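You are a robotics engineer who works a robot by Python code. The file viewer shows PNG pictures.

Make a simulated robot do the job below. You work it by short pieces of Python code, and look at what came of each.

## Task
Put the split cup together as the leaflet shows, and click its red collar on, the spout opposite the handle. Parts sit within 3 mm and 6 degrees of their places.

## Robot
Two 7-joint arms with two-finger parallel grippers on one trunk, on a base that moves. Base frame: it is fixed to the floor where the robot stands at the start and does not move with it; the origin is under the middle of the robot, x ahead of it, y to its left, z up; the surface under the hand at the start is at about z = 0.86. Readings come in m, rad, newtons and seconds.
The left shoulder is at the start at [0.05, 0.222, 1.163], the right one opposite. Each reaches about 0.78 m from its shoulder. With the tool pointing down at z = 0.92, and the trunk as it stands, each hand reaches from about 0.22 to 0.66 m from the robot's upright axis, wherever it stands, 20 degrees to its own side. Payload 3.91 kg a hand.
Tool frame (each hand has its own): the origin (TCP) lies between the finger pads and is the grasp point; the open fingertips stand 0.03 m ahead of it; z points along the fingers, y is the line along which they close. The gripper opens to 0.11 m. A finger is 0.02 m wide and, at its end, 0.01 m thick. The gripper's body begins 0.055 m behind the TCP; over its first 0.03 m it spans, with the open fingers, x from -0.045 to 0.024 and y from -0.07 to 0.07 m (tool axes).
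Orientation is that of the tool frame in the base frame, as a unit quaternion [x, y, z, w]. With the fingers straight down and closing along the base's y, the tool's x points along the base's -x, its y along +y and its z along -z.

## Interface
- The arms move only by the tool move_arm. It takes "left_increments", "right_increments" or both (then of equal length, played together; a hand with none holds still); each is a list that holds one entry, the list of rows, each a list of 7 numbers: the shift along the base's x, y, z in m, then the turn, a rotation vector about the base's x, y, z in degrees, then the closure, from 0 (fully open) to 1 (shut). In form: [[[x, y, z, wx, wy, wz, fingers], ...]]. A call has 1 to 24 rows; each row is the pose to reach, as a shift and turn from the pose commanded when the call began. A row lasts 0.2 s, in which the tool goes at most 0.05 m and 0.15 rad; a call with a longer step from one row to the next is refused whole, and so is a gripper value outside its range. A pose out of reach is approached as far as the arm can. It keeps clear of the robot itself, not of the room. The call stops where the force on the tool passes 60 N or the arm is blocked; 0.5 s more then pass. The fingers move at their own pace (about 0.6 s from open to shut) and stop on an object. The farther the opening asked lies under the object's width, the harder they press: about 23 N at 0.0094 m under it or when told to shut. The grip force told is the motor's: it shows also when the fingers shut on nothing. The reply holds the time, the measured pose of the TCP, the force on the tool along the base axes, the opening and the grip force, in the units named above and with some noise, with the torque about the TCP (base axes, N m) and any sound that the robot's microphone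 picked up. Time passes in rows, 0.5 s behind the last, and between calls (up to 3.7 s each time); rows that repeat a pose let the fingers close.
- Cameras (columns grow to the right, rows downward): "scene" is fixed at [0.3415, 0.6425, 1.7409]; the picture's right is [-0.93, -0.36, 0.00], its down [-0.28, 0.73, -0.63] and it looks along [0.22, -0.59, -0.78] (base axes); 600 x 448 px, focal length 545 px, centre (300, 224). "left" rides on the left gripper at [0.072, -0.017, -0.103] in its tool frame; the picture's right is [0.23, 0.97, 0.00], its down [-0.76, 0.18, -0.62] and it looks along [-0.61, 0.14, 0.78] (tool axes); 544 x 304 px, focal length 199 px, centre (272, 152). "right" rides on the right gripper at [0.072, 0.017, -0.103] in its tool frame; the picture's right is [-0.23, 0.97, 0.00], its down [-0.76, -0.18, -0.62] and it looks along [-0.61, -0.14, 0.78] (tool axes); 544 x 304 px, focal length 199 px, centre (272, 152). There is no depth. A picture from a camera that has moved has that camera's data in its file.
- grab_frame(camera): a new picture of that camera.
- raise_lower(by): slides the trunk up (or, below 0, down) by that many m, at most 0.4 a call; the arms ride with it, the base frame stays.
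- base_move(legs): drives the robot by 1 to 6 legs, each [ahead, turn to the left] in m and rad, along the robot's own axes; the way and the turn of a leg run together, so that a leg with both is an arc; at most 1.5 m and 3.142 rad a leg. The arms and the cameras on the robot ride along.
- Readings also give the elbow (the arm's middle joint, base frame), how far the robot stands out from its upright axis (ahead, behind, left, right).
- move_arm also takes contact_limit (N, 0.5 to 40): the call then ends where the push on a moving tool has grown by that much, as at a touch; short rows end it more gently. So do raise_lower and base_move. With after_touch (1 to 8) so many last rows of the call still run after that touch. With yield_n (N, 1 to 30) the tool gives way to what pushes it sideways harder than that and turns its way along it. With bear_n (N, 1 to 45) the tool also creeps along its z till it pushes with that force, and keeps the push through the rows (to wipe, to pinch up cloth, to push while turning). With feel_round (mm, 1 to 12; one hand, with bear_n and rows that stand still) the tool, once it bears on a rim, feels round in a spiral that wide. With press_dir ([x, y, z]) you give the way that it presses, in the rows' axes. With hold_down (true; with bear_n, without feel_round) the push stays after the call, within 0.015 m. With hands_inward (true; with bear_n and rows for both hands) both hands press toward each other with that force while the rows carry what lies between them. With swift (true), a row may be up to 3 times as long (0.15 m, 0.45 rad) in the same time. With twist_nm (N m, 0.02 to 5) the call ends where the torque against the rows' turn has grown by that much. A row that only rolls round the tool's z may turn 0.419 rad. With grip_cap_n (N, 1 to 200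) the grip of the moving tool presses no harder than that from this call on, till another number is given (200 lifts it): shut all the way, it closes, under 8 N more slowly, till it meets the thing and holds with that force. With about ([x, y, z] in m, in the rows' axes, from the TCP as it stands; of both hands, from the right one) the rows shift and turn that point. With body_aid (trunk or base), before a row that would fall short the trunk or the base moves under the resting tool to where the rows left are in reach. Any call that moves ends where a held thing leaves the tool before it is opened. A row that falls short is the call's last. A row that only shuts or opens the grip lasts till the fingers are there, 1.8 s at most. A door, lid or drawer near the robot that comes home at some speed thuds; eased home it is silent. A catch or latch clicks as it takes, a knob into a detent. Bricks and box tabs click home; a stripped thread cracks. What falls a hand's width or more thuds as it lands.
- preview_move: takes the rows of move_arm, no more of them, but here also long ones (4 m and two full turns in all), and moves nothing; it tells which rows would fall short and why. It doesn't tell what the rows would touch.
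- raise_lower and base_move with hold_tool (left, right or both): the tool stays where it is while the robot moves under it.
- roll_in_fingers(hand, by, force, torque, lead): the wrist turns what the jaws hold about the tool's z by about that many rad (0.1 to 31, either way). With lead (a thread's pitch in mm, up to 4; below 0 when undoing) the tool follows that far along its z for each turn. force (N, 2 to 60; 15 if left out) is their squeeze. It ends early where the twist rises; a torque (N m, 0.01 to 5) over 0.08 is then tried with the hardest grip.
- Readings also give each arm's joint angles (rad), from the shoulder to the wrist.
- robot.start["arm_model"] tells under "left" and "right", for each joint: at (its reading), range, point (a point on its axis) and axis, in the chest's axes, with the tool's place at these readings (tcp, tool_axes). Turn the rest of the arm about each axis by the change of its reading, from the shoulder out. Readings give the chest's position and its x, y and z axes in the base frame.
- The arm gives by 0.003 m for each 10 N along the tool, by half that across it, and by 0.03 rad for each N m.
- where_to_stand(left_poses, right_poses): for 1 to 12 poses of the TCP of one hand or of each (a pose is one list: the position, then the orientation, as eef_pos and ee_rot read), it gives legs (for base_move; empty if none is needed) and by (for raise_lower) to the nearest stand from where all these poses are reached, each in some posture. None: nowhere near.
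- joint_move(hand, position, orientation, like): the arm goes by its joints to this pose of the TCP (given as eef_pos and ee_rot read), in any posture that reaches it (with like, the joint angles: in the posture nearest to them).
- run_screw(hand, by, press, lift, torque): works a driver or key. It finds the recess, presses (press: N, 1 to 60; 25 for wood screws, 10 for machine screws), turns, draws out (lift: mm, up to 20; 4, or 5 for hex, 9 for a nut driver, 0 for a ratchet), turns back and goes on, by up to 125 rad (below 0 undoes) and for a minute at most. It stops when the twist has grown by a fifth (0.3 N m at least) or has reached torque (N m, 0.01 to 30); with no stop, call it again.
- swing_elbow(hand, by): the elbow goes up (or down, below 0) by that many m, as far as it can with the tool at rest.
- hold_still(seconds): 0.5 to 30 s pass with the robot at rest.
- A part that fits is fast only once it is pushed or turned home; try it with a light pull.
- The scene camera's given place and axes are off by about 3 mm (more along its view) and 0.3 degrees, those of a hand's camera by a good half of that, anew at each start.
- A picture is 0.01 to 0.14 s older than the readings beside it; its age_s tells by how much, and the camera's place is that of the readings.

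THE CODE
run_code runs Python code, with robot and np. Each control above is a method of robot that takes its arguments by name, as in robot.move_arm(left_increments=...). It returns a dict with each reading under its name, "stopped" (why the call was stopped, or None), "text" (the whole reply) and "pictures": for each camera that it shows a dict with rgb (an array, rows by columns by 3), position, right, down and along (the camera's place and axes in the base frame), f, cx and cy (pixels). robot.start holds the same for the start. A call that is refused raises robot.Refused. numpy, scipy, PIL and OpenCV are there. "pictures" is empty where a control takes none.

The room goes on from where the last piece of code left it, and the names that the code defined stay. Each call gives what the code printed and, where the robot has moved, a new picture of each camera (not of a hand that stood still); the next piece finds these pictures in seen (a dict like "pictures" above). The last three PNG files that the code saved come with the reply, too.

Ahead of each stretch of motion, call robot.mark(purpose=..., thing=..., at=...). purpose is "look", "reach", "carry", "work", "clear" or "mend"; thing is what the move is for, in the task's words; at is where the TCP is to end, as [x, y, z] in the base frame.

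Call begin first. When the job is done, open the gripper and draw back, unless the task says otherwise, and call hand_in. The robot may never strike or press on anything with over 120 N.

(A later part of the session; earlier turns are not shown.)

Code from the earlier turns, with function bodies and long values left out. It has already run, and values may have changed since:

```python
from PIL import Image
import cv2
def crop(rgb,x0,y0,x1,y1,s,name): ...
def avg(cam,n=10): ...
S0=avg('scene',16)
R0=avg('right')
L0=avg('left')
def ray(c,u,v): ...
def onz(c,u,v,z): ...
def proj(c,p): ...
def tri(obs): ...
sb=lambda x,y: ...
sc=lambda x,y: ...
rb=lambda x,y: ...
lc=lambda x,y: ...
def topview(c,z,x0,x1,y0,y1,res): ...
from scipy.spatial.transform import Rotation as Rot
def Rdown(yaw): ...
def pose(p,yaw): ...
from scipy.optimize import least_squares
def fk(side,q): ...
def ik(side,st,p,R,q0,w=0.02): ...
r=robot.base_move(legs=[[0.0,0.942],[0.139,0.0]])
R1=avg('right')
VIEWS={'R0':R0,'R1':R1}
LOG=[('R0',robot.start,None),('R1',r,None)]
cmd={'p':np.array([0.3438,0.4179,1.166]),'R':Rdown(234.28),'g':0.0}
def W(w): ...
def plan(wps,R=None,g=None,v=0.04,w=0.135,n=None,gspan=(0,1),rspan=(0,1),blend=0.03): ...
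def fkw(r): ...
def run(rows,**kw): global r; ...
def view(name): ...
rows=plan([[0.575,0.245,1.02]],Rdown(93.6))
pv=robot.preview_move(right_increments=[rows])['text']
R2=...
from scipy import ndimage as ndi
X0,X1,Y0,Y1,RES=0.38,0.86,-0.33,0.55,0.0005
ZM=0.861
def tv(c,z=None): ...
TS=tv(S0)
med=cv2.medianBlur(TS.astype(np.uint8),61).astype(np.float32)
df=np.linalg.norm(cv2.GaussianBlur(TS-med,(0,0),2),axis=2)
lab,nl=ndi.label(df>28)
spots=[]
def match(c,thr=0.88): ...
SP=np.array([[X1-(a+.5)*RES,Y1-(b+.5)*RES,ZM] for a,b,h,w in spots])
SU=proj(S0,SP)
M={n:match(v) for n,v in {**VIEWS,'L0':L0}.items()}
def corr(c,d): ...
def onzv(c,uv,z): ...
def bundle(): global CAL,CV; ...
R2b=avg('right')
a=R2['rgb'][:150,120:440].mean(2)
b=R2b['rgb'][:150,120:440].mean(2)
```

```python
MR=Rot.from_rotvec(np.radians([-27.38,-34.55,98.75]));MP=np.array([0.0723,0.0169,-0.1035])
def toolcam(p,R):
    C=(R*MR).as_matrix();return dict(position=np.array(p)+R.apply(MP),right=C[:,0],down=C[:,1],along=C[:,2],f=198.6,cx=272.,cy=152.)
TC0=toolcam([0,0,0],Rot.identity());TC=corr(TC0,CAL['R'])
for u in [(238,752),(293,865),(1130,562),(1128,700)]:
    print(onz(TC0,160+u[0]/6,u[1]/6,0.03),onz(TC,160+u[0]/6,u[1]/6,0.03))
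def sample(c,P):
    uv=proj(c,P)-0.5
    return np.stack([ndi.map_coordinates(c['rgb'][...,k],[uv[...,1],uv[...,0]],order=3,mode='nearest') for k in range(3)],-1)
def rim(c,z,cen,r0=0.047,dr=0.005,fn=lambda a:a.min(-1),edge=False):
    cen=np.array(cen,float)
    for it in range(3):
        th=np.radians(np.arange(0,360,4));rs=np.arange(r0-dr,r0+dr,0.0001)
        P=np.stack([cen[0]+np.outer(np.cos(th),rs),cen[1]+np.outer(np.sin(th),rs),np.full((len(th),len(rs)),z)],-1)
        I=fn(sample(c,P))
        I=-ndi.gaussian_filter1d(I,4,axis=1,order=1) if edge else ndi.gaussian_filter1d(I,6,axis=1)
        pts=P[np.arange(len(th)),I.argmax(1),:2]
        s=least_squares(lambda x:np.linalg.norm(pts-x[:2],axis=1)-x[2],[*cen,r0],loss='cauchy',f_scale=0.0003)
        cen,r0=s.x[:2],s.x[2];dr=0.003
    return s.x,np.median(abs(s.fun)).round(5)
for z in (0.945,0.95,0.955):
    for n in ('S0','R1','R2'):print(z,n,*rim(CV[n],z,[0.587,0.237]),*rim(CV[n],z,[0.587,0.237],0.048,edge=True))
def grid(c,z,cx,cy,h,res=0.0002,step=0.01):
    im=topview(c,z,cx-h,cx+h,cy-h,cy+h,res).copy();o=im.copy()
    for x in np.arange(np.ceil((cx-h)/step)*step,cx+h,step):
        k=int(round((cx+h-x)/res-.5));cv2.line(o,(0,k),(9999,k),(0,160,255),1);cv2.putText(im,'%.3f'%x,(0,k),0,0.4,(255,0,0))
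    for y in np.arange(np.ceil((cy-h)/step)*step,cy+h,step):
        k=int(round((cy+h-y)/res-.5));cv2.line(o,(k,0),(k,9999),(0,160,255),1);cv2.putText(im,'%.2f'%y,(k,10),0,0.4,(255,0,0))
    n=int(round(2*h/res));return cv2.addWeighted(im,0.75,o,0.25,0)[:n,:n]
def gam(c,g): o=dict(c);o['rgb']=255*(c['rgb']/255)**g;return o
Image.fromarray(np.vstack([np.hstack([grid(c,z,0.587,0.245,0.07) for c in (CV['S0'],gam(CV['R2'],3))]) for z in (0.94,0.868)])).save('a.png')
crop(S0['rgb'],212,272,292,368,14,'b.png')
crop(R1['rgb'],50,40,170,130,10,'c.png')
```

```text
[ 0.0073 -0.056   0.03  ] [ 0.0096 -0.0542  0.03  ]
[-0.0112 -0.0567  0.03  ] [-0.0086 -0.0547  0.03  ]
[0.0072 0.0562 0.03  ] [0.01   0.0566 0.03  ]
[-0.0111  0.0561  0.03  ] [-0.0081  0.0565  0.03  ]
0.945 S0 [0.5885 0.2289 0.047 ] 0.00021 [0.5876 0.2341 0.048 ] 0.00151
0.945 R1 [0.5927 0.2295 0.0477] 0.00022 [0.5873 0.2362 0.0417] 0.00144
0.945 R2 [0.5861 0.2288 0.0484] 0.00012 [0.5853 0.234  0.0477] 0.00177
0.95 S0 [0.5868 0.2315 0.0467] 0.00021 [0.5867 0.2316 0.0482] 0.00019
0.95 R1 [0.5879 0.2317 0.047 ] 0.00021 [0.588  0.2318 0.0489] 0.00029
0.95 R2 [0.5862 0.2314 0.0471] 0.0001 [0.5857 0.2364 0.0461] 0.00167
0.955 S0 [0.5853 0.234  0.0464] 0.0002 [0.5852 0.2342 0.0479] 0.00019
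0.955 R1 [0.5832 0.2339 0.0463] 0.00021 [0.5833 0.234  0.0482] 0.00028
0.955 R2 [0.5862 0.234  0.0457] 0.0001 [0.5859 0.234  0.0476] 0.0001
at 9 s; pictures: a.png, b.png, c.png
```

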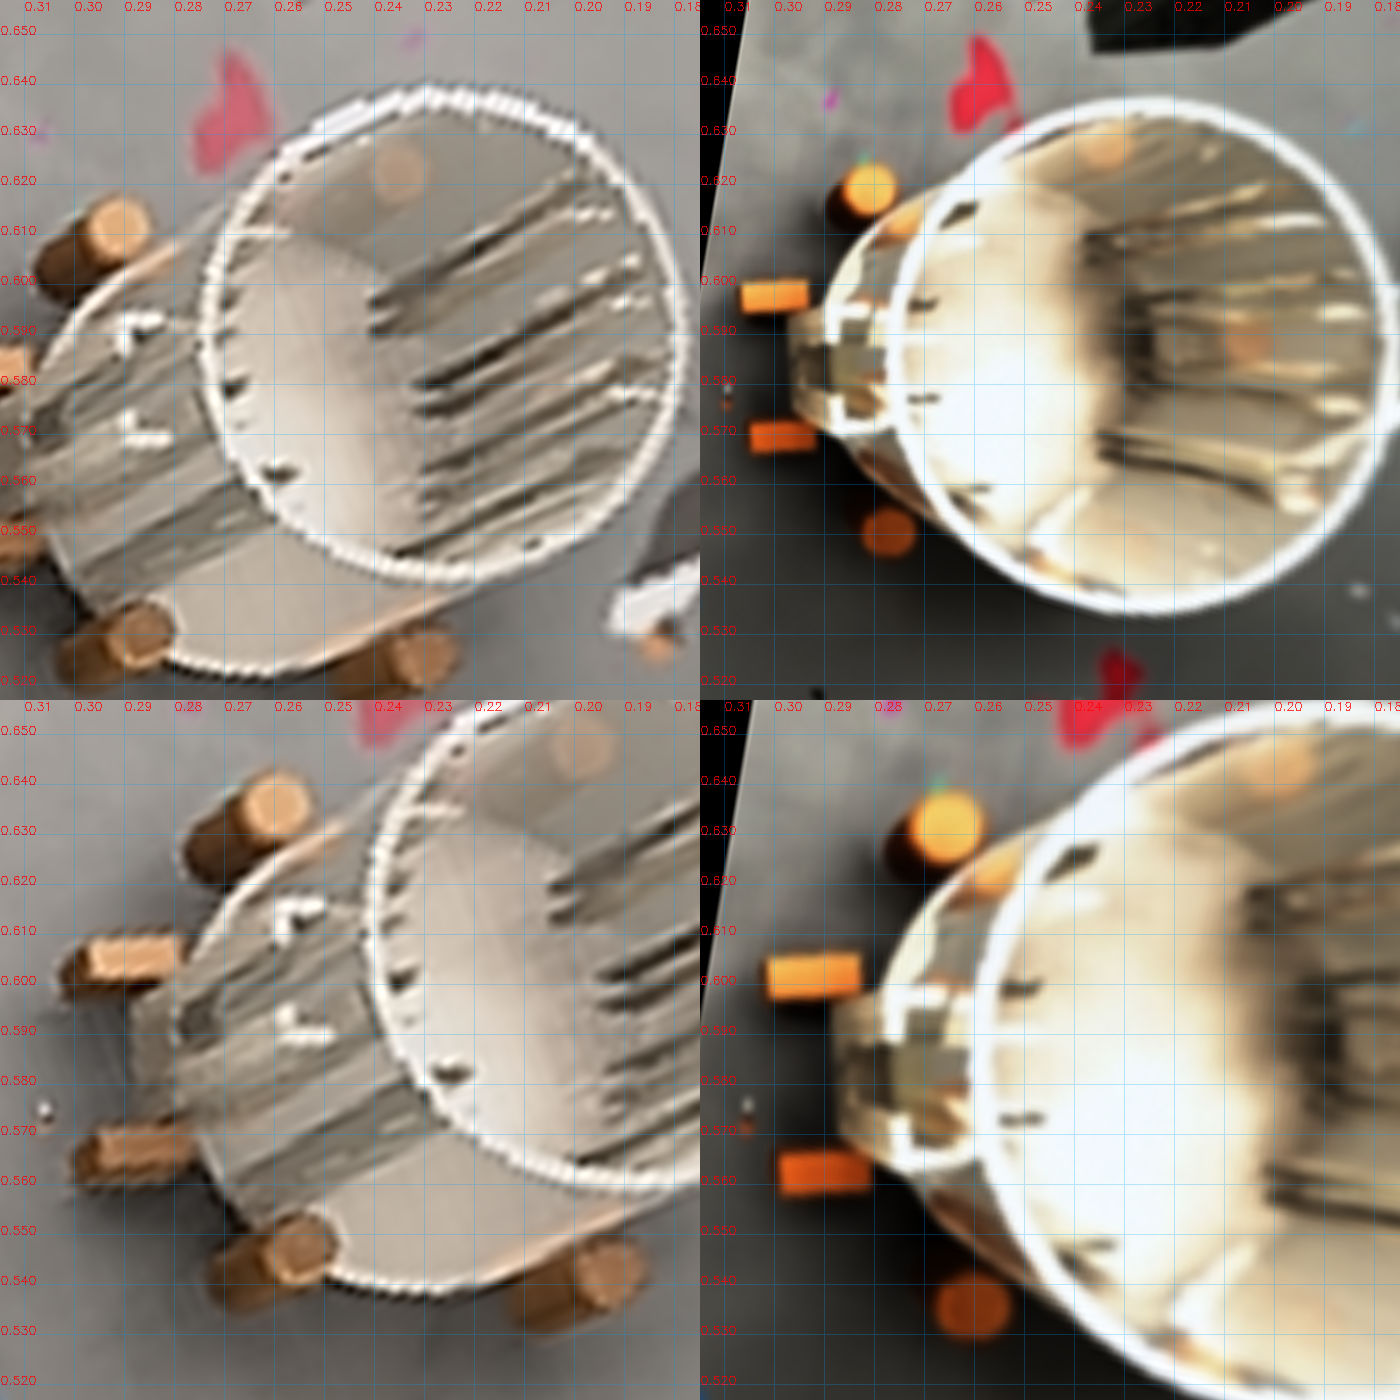

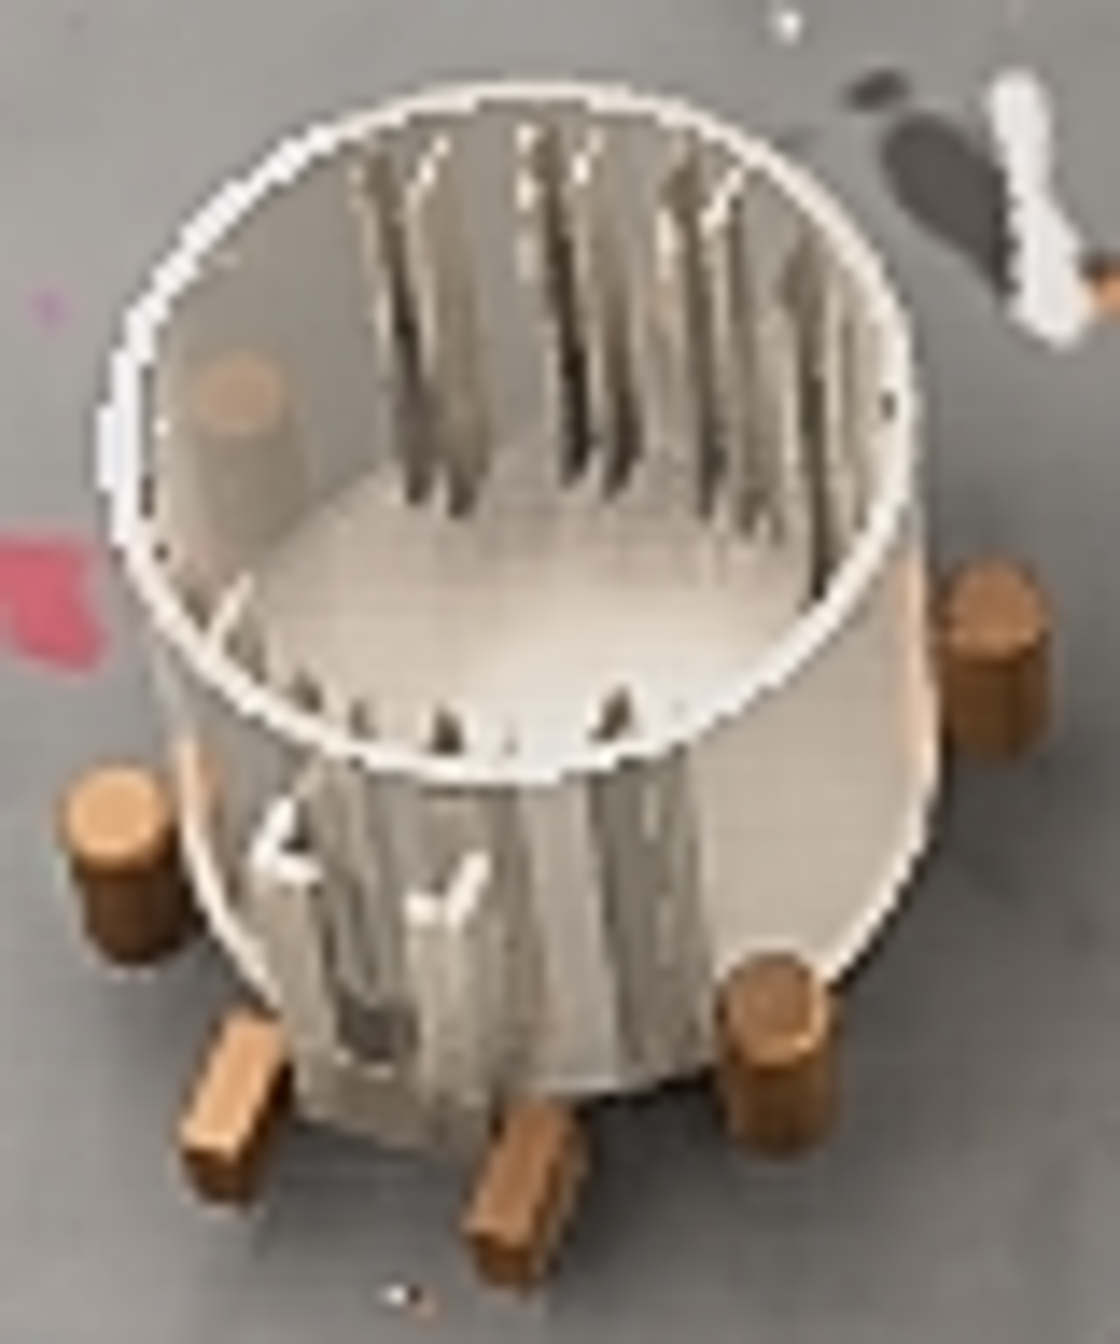

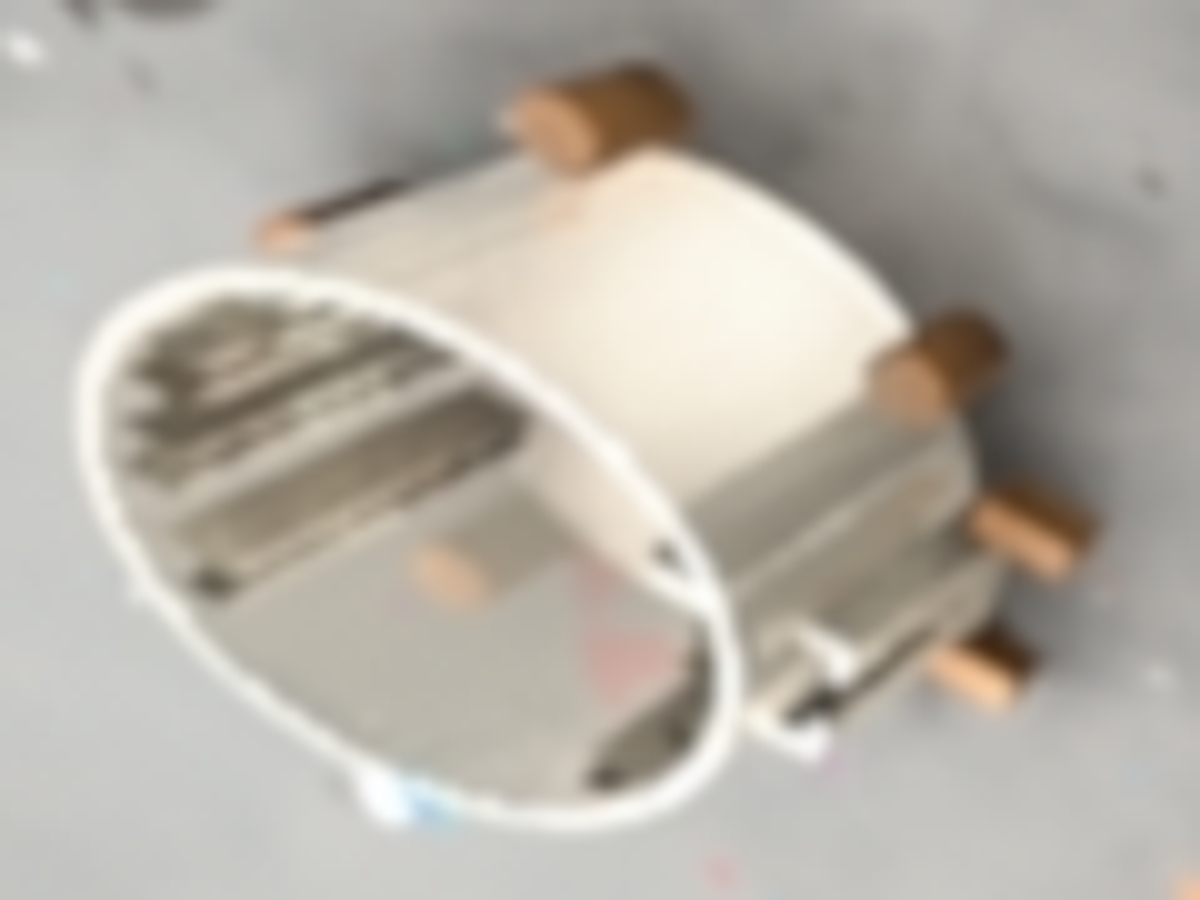

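```python
sb=lambda x,y:(CV['S0'],200+x/6,100+y/6)
sc=lambda x,y:(CV['S0'],120+x/6,260+y/6)
rb=lambda x,y:(CV['R0'],200+x/4.5,60+y/4.5)
lc=lambda x,y:(CV['L0'],x/5,70+y/5)
for n,o in dict(
   B1L=[sb(329,822),rb(704,438)],B1R=[sb(421,620),rb(526,476)],B1tL=[sb(357,712),rb(654,480)],B1tR=[sb(390,646),rb(592,491)],
   B2L=[sb(467,520),rb(435,494),lc(358,472)],B2R=[sb(547,348),rb(274,528),lc(126,448)],B2tL=[rb(382,533),lc(243,494)],B2tR=[rb(326,546),lc(162,486)],
   Y1L=[sb(684,880),rb(668,246),lc(596,290)],Y1R=[sb(744,716),rb(508,287),lc(383,260)],Y1tL=[rb(640,274),lc(497,309)],Y1tR=[rb(562,294),lc(410,298)],
   Y2L=[sb(795,575),rb(365,322),lc(182,233)],Y2R=[sb(848,433),rb(212,358)],
   rail1=[(CV['S0'],212+258/14,272+858/14),(CV['R2'],160+765/6,247/6),(CV['R1'],50+815/10,40+748/10)],
   rail2=[(CV['S0'],212+455/14,272+918/14),(CV['R2'],160+592/6,292/6),(CV['R1'],50+850/10,40+660/10)]).items():
    print(n,*tri(o))
def overlay(c,polys,box,s,g=1):
    x0,y0,x1,y1=box
    im=np.array(Image.fromarray((255*(np.clip(c['rgb'],0,255)/255)**g).astype(np.uint8)).crop(box).resize((int((x1-x0)*s),int((y1-y0)*s)),Image.BICUBIC))
    for P in polys:
        u=(proj(c,np.array(P))-[x0,y0])*s-0.5
        cv2.polylines(im,[np.round(u*16).astype(np.int32)],False,(0,255,0),1,cv2.LINE_AA,4)
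    return im
def frame(cen,yaw):
    a=np.radians(yaw);u=np.array([np.cos(a),np.sin(a),0]);n=np.array([np.sin(a),-np.cos(a),0])
    return lambda s,t,z:np.array([cen[0],cen[1],0])+s*u+t*n+[0,0,z]
CUP=np.array([0.5862,0.2324]);CY=93.0;ZR=0.9518;ZT=0.8668
def cupmodel():
    F=frame(CUP,CY);o=[]
    for t in (-0.0273,-0.0091,0.0091,0.0273):
        h=np.sqrt(0.0455**2-t*t)-0.008
        o.append([F(h,t,ZR-0.008),F(h,t,ZT+0.003),F(-h,t,ZT+0.003),F(-h,t,ZR-0.008)])
    return o
Image.fromarray(overlay(CV['S0'],cupmodel(),(212,272,292,368),12)).save('a.png')
Image.fromarray(overlay(CV['R2'],cupmodel(),(220,10,350,160),8,3)).save('b.png')
crop(255*(R1['rgb']/255)**0.6,330,80,490,220,7,'c.png')
```

```text
B1L [0.6345 0.0974 0.9423] [array([0.1, 0.2]), array([-0.1,  0.2])]
B1R [0.6392 0.0128 0.9438] [array([0.2, 0.3]), array([-0.1,  0.3])]
B1tL [0.6365 0.0688 0.9624] [array([0.1, 0.1]), array([-0. ,  0.1])]
B1tR [0.6374 0.0405 0.9623] [array([0.1, 0.2]), array([-0. ,  0.2])]
B2L [ 0.6417 -0.0326  0.9438] [array([0.2, 0.5]), array([-0.1,  0.4]), array([-0.1, -0. ])]
B2R [ 0.6466 -0.1167  0.9447] [array([-0.1,  0.5]), array([0. , 0.5]), array([-0.4, -0.4])]
B2tL [ 0.6434 -0.0604  0.9617] [array([0., 0.]), array([ 0., -0.])]
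B2tR [ 0.6461 -0.0891  0.9617] [array([-0. , -0.1]), array([-0. ,  0.1])]
Y1L [0.526  0.0804 0.9428] [array([-0.6,  0.2]), array([ 0.3, -0. ]), array([-0.9, -0.5])]
Y1R [0.5288 0.0148 0.9454] [array([-0.1,  0.2]), array([-0. , -0.1]), array([-0.3,  0.1])]
Y1tL [0.5242 0.0635 0.9638] [array([0.2, 0.5]), array([-0. , -0.5])]
Y1tR [0.5285 0.0341 0.9609] [array([0.2, 0.5]), array([-0. , -0.6])]
Y2L [ 0.5322 -0.0464  0.9462] [array([0. , 0.3]), array([-0.1,  0.1]), array([-0.3,  0.2])]
Y2R [ 0.5365 -0.1156  0.945 ] [array([0. , 0.1]), array([-0. ,  0.1])]
rail1 [0.5956 0.2872 0.9313] [array([0.1, 0.4]), array([0.2, 0.4]), array([-0.2,  0.1])]
rail2 [0.5705 0.2865 0.9335] [array([0.1, 0.1]), array([ 0. , -0.3]), array([-0.2, -0. ])]
at 9 s; pictures: a.png, b.png, c.png
```

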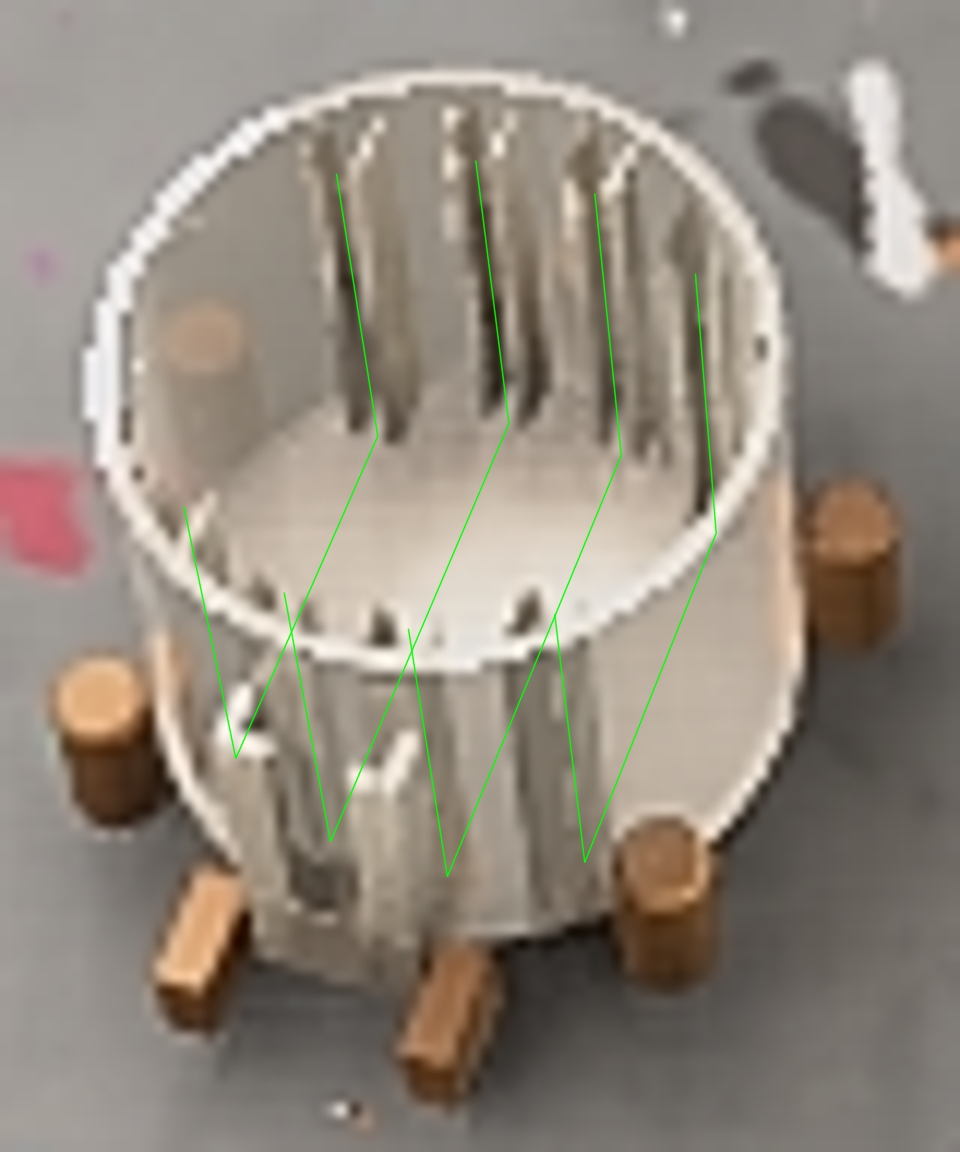

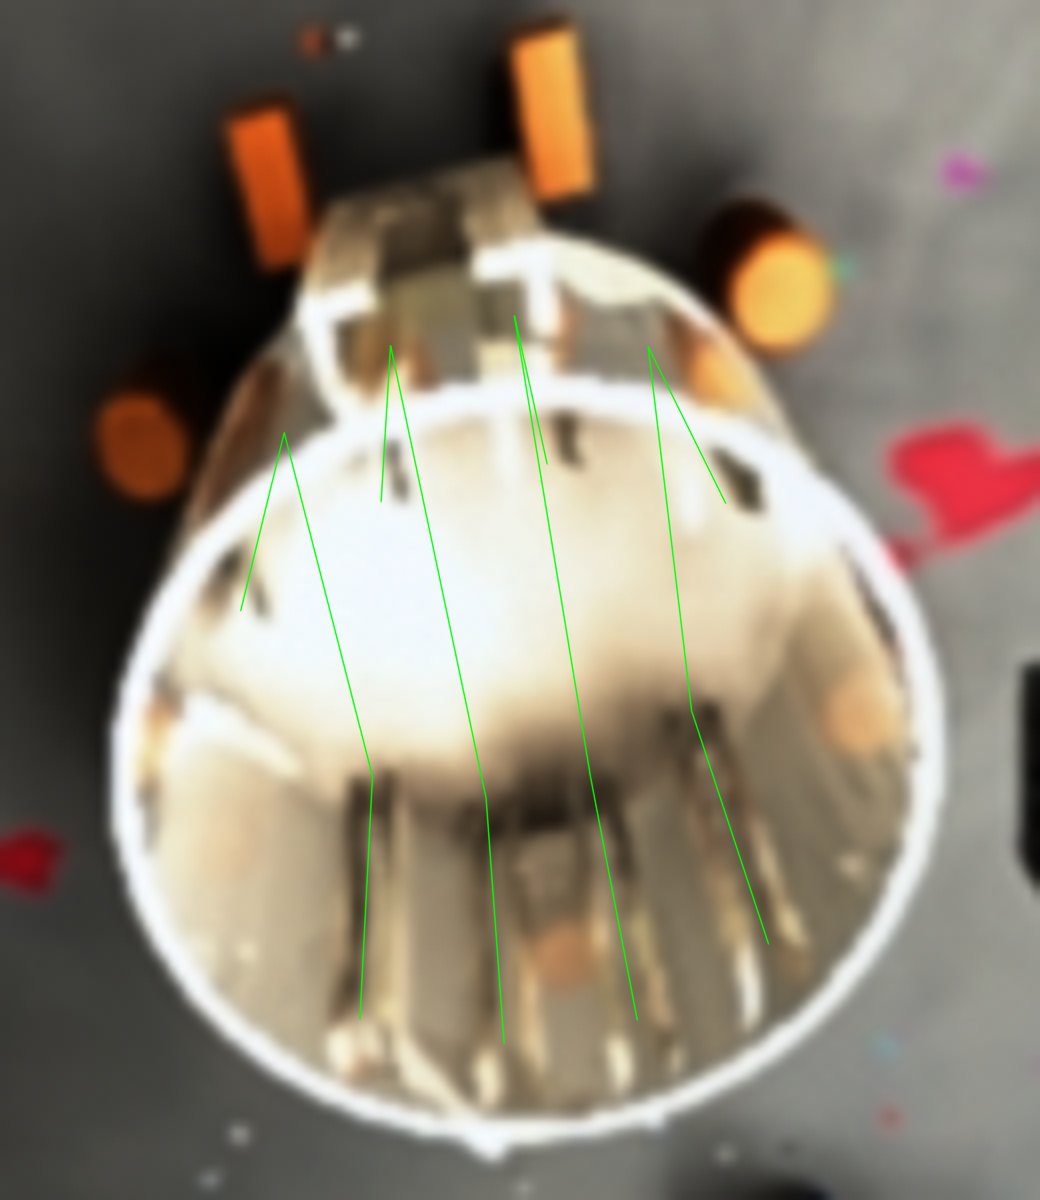

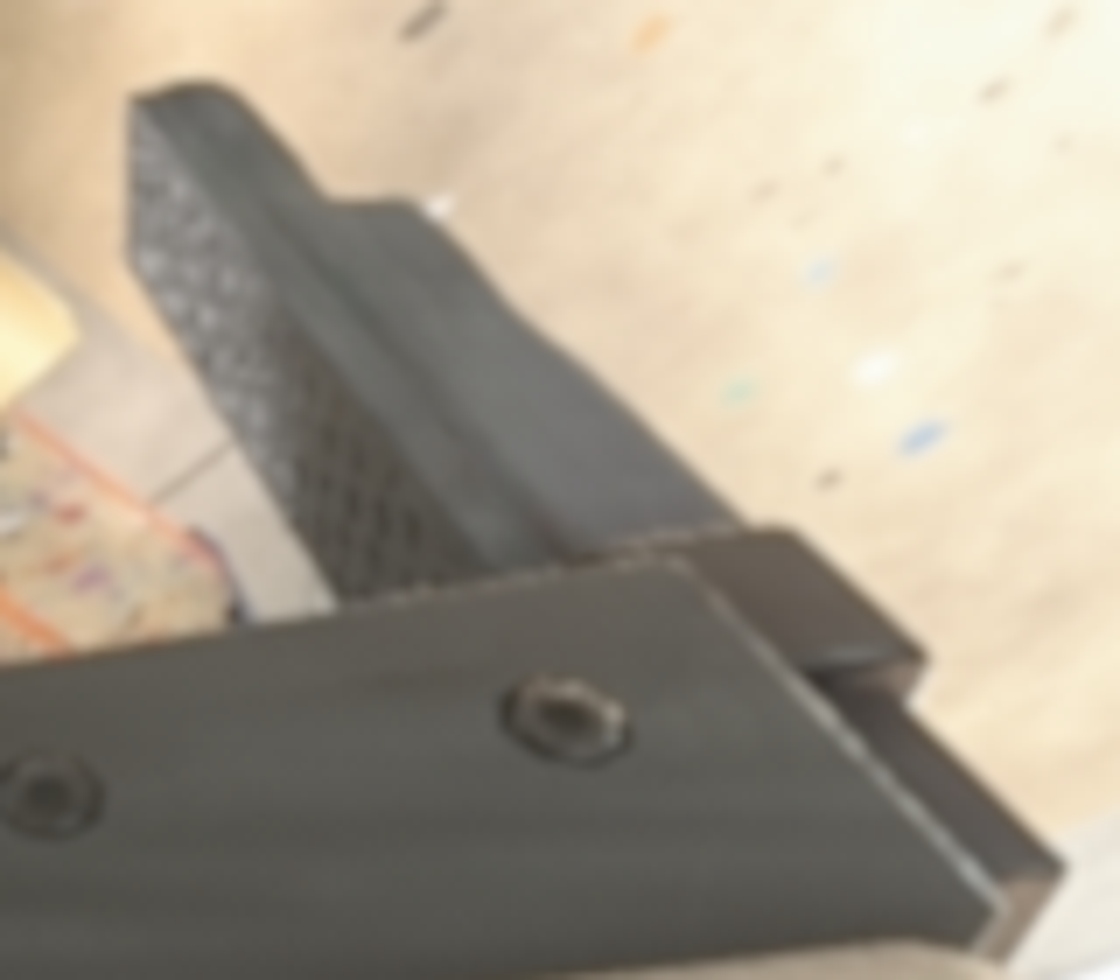

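```python
for u in [(130,97),(228,86),(330,203),(415,205),(510,305),(745,525)]:
    o,d=ray(TC,330+u[0]/7,80+u[1]/7);print(o+d*(0.01-o[0])/d[0])
def tcp_of(c):
    TC=corr(TC0,CAL['R']);Ct=np.stack([TC['right'],TC['down'],TC['along']],1);C=np.stack([c['right'],c['down'],c['along']],1)
    R=C@Ct.T;return c['position']-R@TC['position'],Rot.from_matrix(R)
p,R=tcp_of(CV['R2']);print(p,p-cmd['p'],np.degrees((R*cmd['R'].inv()).as_rotvec()))
OFF=p-cmd['p']
B1=np.array([0.6369,0.0550,0.9765])
robot.mark(purpose='reach',thing='blue divider',at=B1.tolist())
run(plan([B1-OFF+[0,0.005,0.04],B1-OFF],Rdown(93.2),W(0.034),gspan=(0.1,0.8)))
R3=view('R3');M['R3']=match(R3);print(len(M['R3']));bundle()
p,R=tcp_of(CV['R3']);print(p,p-cmd['p'],np.degrees((R*cmd['R'].inv()).as_rotvec()))
def divmodel(cen,yaw,hw,z0=ZT):
    F=frame(cen,yaw)
    return [[F(s,t,z0+z) for s,z in [(hw,0),(hw,.077),(.0145,.077),(.0145,.095),(-.0145,.095),(-.0145,.077),(-hw,.077),(-hw,0),(hw,0)]] for t in (-.0015,.0015)]
Image.fromarray(np.hstack([overlay(CV['R3'],m,(200,20,330,180),6) for m in ([],divmodel(B1,93.2,0.0425))])).save('a.png')
```

```text
[0.01   0.0566 0.0296]
[0.01   0.0652 0.0276]
[0.01   0.0647 0.0029]
[0.01   0.0701 0.0001]
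[ 0.01    0.0697 -0.0155]
[ 0.01    0.0702 -0.0404]
[0.5747 0.2454 1.0193] [-0.0003  0.0004 -0.0007] [ 0.0455 -0.0472 -0.1266]
rows 8 t 11.4 stopped None 
 cmd [0.6372 0.0546 0.9772] meas [0.6355, 0.0563, 0.9767] fk [0.6355 0.0558 0.9765] 
 rot err [ 0.   -0.16  0.36] [-0.03 -0.15  0.25] F [-0.2, 0.4, -0.2] T [-0.01, 0.02, 0.0] w 0.0339 0.1 
 q [1.864, 1.845, -1.78, 2.012, -1.613, 1.67, -0.51] elbow [0.494, -0.193, 1.1388] chest [0.0798, 0.1128, 1.1604]
 >> right joints allow a turn about the tool's z of: [3.491, -2.443]
11
S [ 0.0021 -0.0001 -0.0002  0.0026  0.0015  0.0016] 
L [ 0.0003  0.0002 -0.0016  0.0006 -0.0013 -0.0011] 
R [ 0.0004 -0.0023  0.0004  0.0029  0.0013 -0.004 ] +- [0.0004 0.0007 0.0007 0.0013 0.001  0.001 ] z 0.8668903803005433 0.0010009601430212237
{'S0': 0.05, 'R0': 0.27, 'R1': 0.14, 'R2': 0.18, 'R3': 0.24, 'L0': 0.24}
[[-0.     -0.0005  0.0002  0.0009 -0.0001  0.    ]
 [-0.0001  0.0002 -0.0001 -0.0001 -0.0001 -0.0007]
 [ 0.0004  0.0002 -0.0004 -0.0003  0.0004  0.0004]
 [-0.0002 -0.0002  0.0002 -0.0002 -0.0001 -0.0002]]
[0.6364 0.0571 0.9782] [-0.0008  0.0025  0.001 ] [-0.1323 -0.2008  0.2604]
at 11 s; pictures: scene, right, a.png
```

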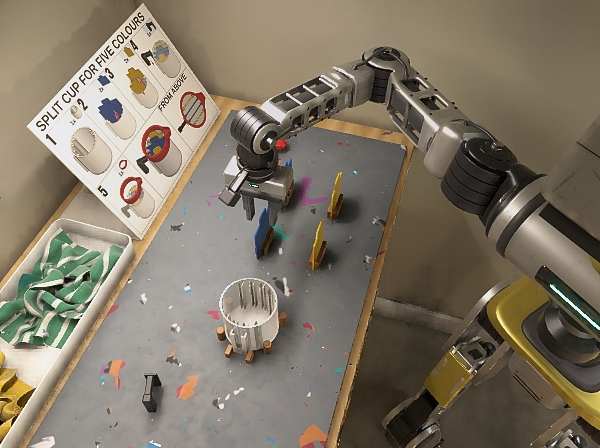

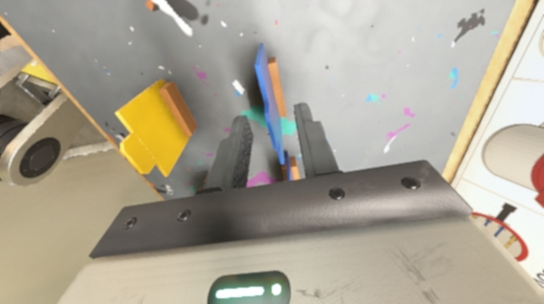

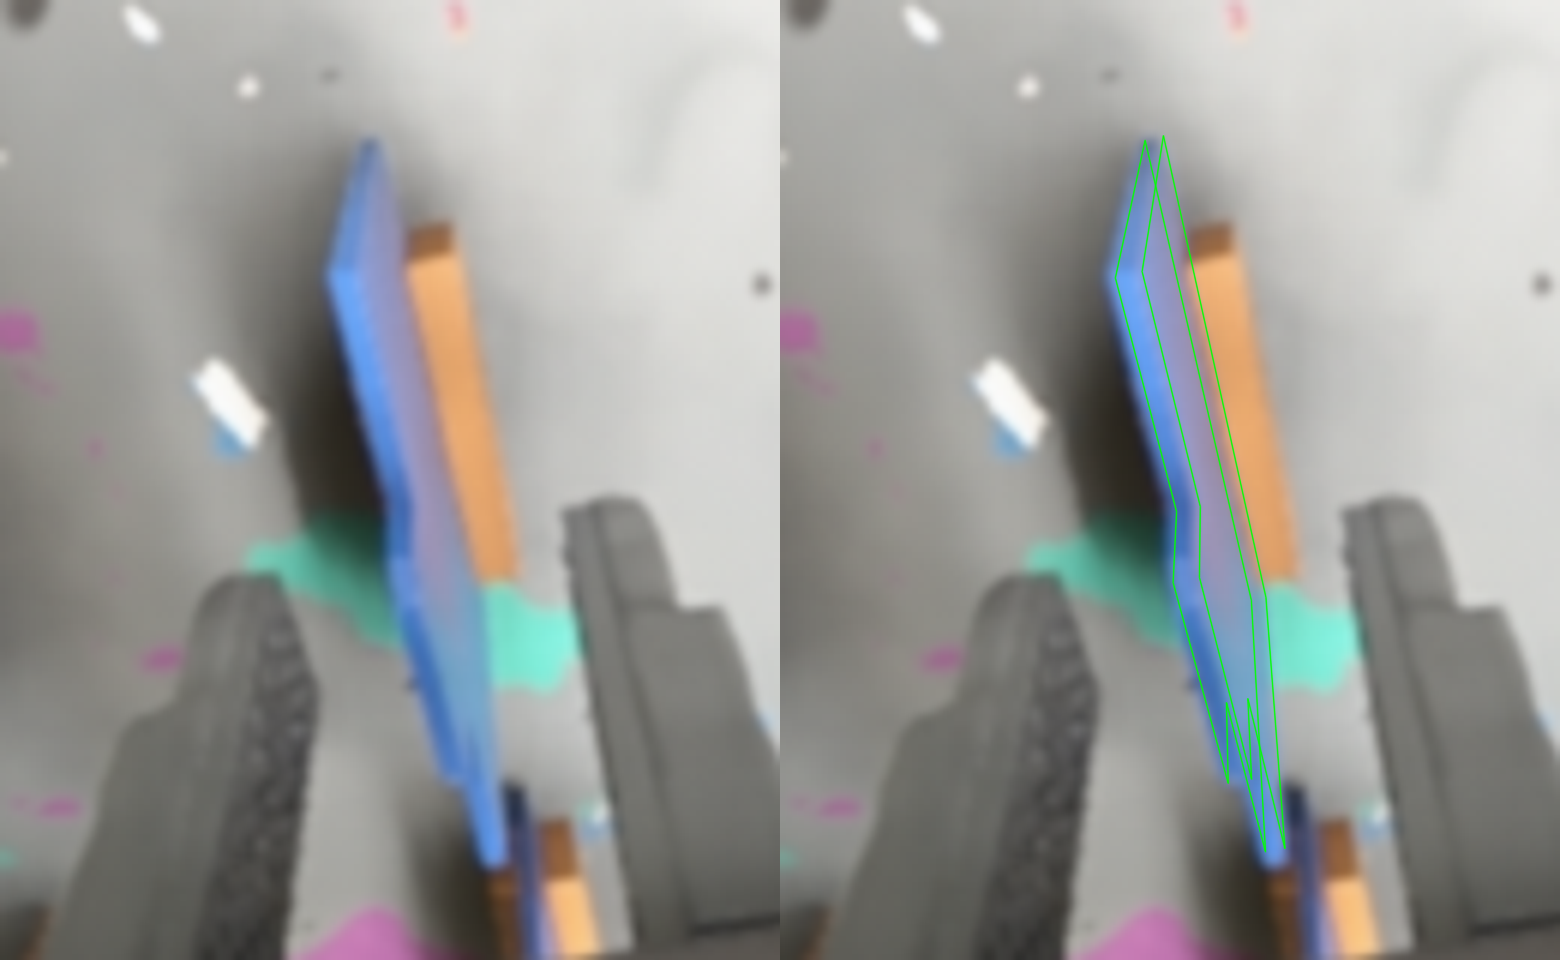

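```python
g=cmd['p']+[0,-0.0018,-0.003]
robot.mark(purpose='reach',thing='blue divider',at=g.tolist())
rows=plan([g],None,W(0.012),n=2);rows+=[rows[-1][:6]+[1.0]]
run(rows)
R4=view('R4');M['R4']=match(R4);bundle()
p,R=tcp_of(CV['R4']);print(p,p-cmd['p'],np.degrees((R*cmd['R'].inv()).as_rotvec()))
Image.fromarray(np.hstack([overlay(CV['R4'],m,(200,20,330,180),6) for m in ([],divmodel(B1,93.2,0.0425))])).save('a.png')
FC=frame(CUP,CY)
if r['right_gripper_force']>10 and np.linalg.norm(r['right_wrist_force'])<6:
    T=FC(0,0.0091,0.975+0.085+0.008)
    robot.mark(purpose='carry',thing='blue divider',at=T.tolist())
    run(plan([g+[0,0,0.115],T-OFF+[0,0,0.022],T-OFF],Rdown(93.0),v=0.03,blend=0.06))
    R5=view('R5');M['R5']=match(R5);bundle()
    p5,R5r=tcp_of(CV['R5']);print(p5,p5-T,np.degrees((R5r*cmd['R'].inv()).as_rotvec()))
    held=[R.inv().apply(np.array(q)-p) for q in divmodel(B1-[0.0005,0,0],93.2,0.0425)]
    hm=[R5r.apply(q)+p5 for q in held]
    Image.fromarray(np.hstack([overlay(CV['R5'],m,(200,10,330,170),6,2) for m in ([],hm+cupmodel())])).save('b.png')
    S5=corr(avg('scene'),CAL['S'])
    Image.fromarray(np.hstack([overlay(S5,m,(195,250,295,370),7) for m in ([],hm+cupmodel())])).save('c.png')
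```

```text
rows 3 t 12.6 stopped None 
 cmd [0.6372 0.0528 0.9742] meas [0.6365, 0.053, 0.9769] fk [0.6353 0.0542 0.9743] 
 rot err [-0.07 -0.25  0.2 ] [ 0.07 -0.17  0.26] F [-0.2, -1.2, 0.0] T [-0.01, 0.02, -0.02] w 0.0023 23.0 
 q [1.859, 1.852, -1.782, 2.014, -1.616, 1.662, -0.515] elbow [0.4938, -0.1949, 1.1397] chest [0.0798, 0.1128, 1.1604]
 >> right joints allow a turn about the tool's z of: [3.491, -2.443]
S [ 0.0017 -0.0005 -0.0005  0.0022  0.0019  0.0015] 
L [ 0.0003  0.0002 -0.0016  0.0007 -0.0012 -0.001 ] 
R [ 0.0002 -0.0025  0.0003  0.0026  0.0016 -0.0038] +- [0.0004 0.0007 0.0007 0.0013 0.001  0.001 ] z 0.8666107972936451 0.0009864412280155212
{'S0': 0.06, 'R0': 0.28, 'R1': 0.15, 'R2': 0.17, 'R3': 0.31, 'R4': 0.19, 'L0': 0.25}
[[-0.0001 -0.0005  0.0003  0.001  -0.0003  0.    ]
 [-0.0001  0.0002 -0.0001 -0.0001 -0.     -0.0007]
 [ 0.0004  0.0001 -0.0003 -0.0003  0.0005  0.0004]
 [-0.     -0.0002  0.0005 -0.0002 -0.0001 -0.0002]
 [-0.0002  0.0001 -0.0004 -0.0002  0.0001  0.0001]]
[0.6366 0.0547 0.975 ] [-0.0006  0.0019  0.0007] [-0.1068 -0.2455  0.2243]
rows 12 t 15.4 stopped None 
 cmd [0.5956 0.2325 1.0687] meas [0.5953, 0.2317, 1.0679] fk [0.595  0.2323 1.0678] 
 rot err [0.   0.   0.08] [0.1  0.07 0.  ] F [0.2, 0.5, 0.1] T [-0.03, -0.03, 0.02] w 0.0023 23.0 
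 q [1.895, 1.246, -1.641, 1.861, -1.401, 1.766, -0.047] elbow [0.5782, -0.0508, 1.1969] chest [0.0803, 0.112, 1.1632]
 >> right joints allow a turn about the tool's z of: [2.967, -2.967]
S [ 0.0017 -0.0003 -0.0001  0.0024  0.0019  0.0014] 
L [ 0.0002  0.0002 -0.0016  0.0007 -0.0012 -0.001 ] 
R [ 0.0001 -0.0024  0.0003  0.0027  0.0015 -0.0038] +- [0.0004 0.0007 0.0007 0.0012 0.001  0.001 ] z 0.8667569082757413 0.0009787069728829662
{'S0': 0.08, 'R0': 0.27, 'R1': 0.15, 'R2': 0.17, 'R3': 0.3, 'R4': 0.2, 'R5': 0.17, 'L0': 0.26}
[[-0.     -0.0005  0.0004  0.001  -0.0003 -0.    ]
 [-0.0001  0.0002 -0.0001  0.     -0.     -0.0007]
 [ 0.0004  0.0002 -0.0002 -0.0004  0.0005  0.0004]
 [-0.     -0.0002  0.0005 -0.0003 -0.0001 -0.0002]
 [-0.0002  0.0002 -0.0003 -0.0003  0.0001  0.0001]
 [-0.     -0.0002 -0.0003  0.0002 -0.0001  0.0001]]
[0.5959 0.2336 1.068 ] [0.0006 0.0008 0.    ] [ 0.1797 -0.0075  0.0232]
at 15 s; pictures: scene, right, a.png, b.png, c.png
```

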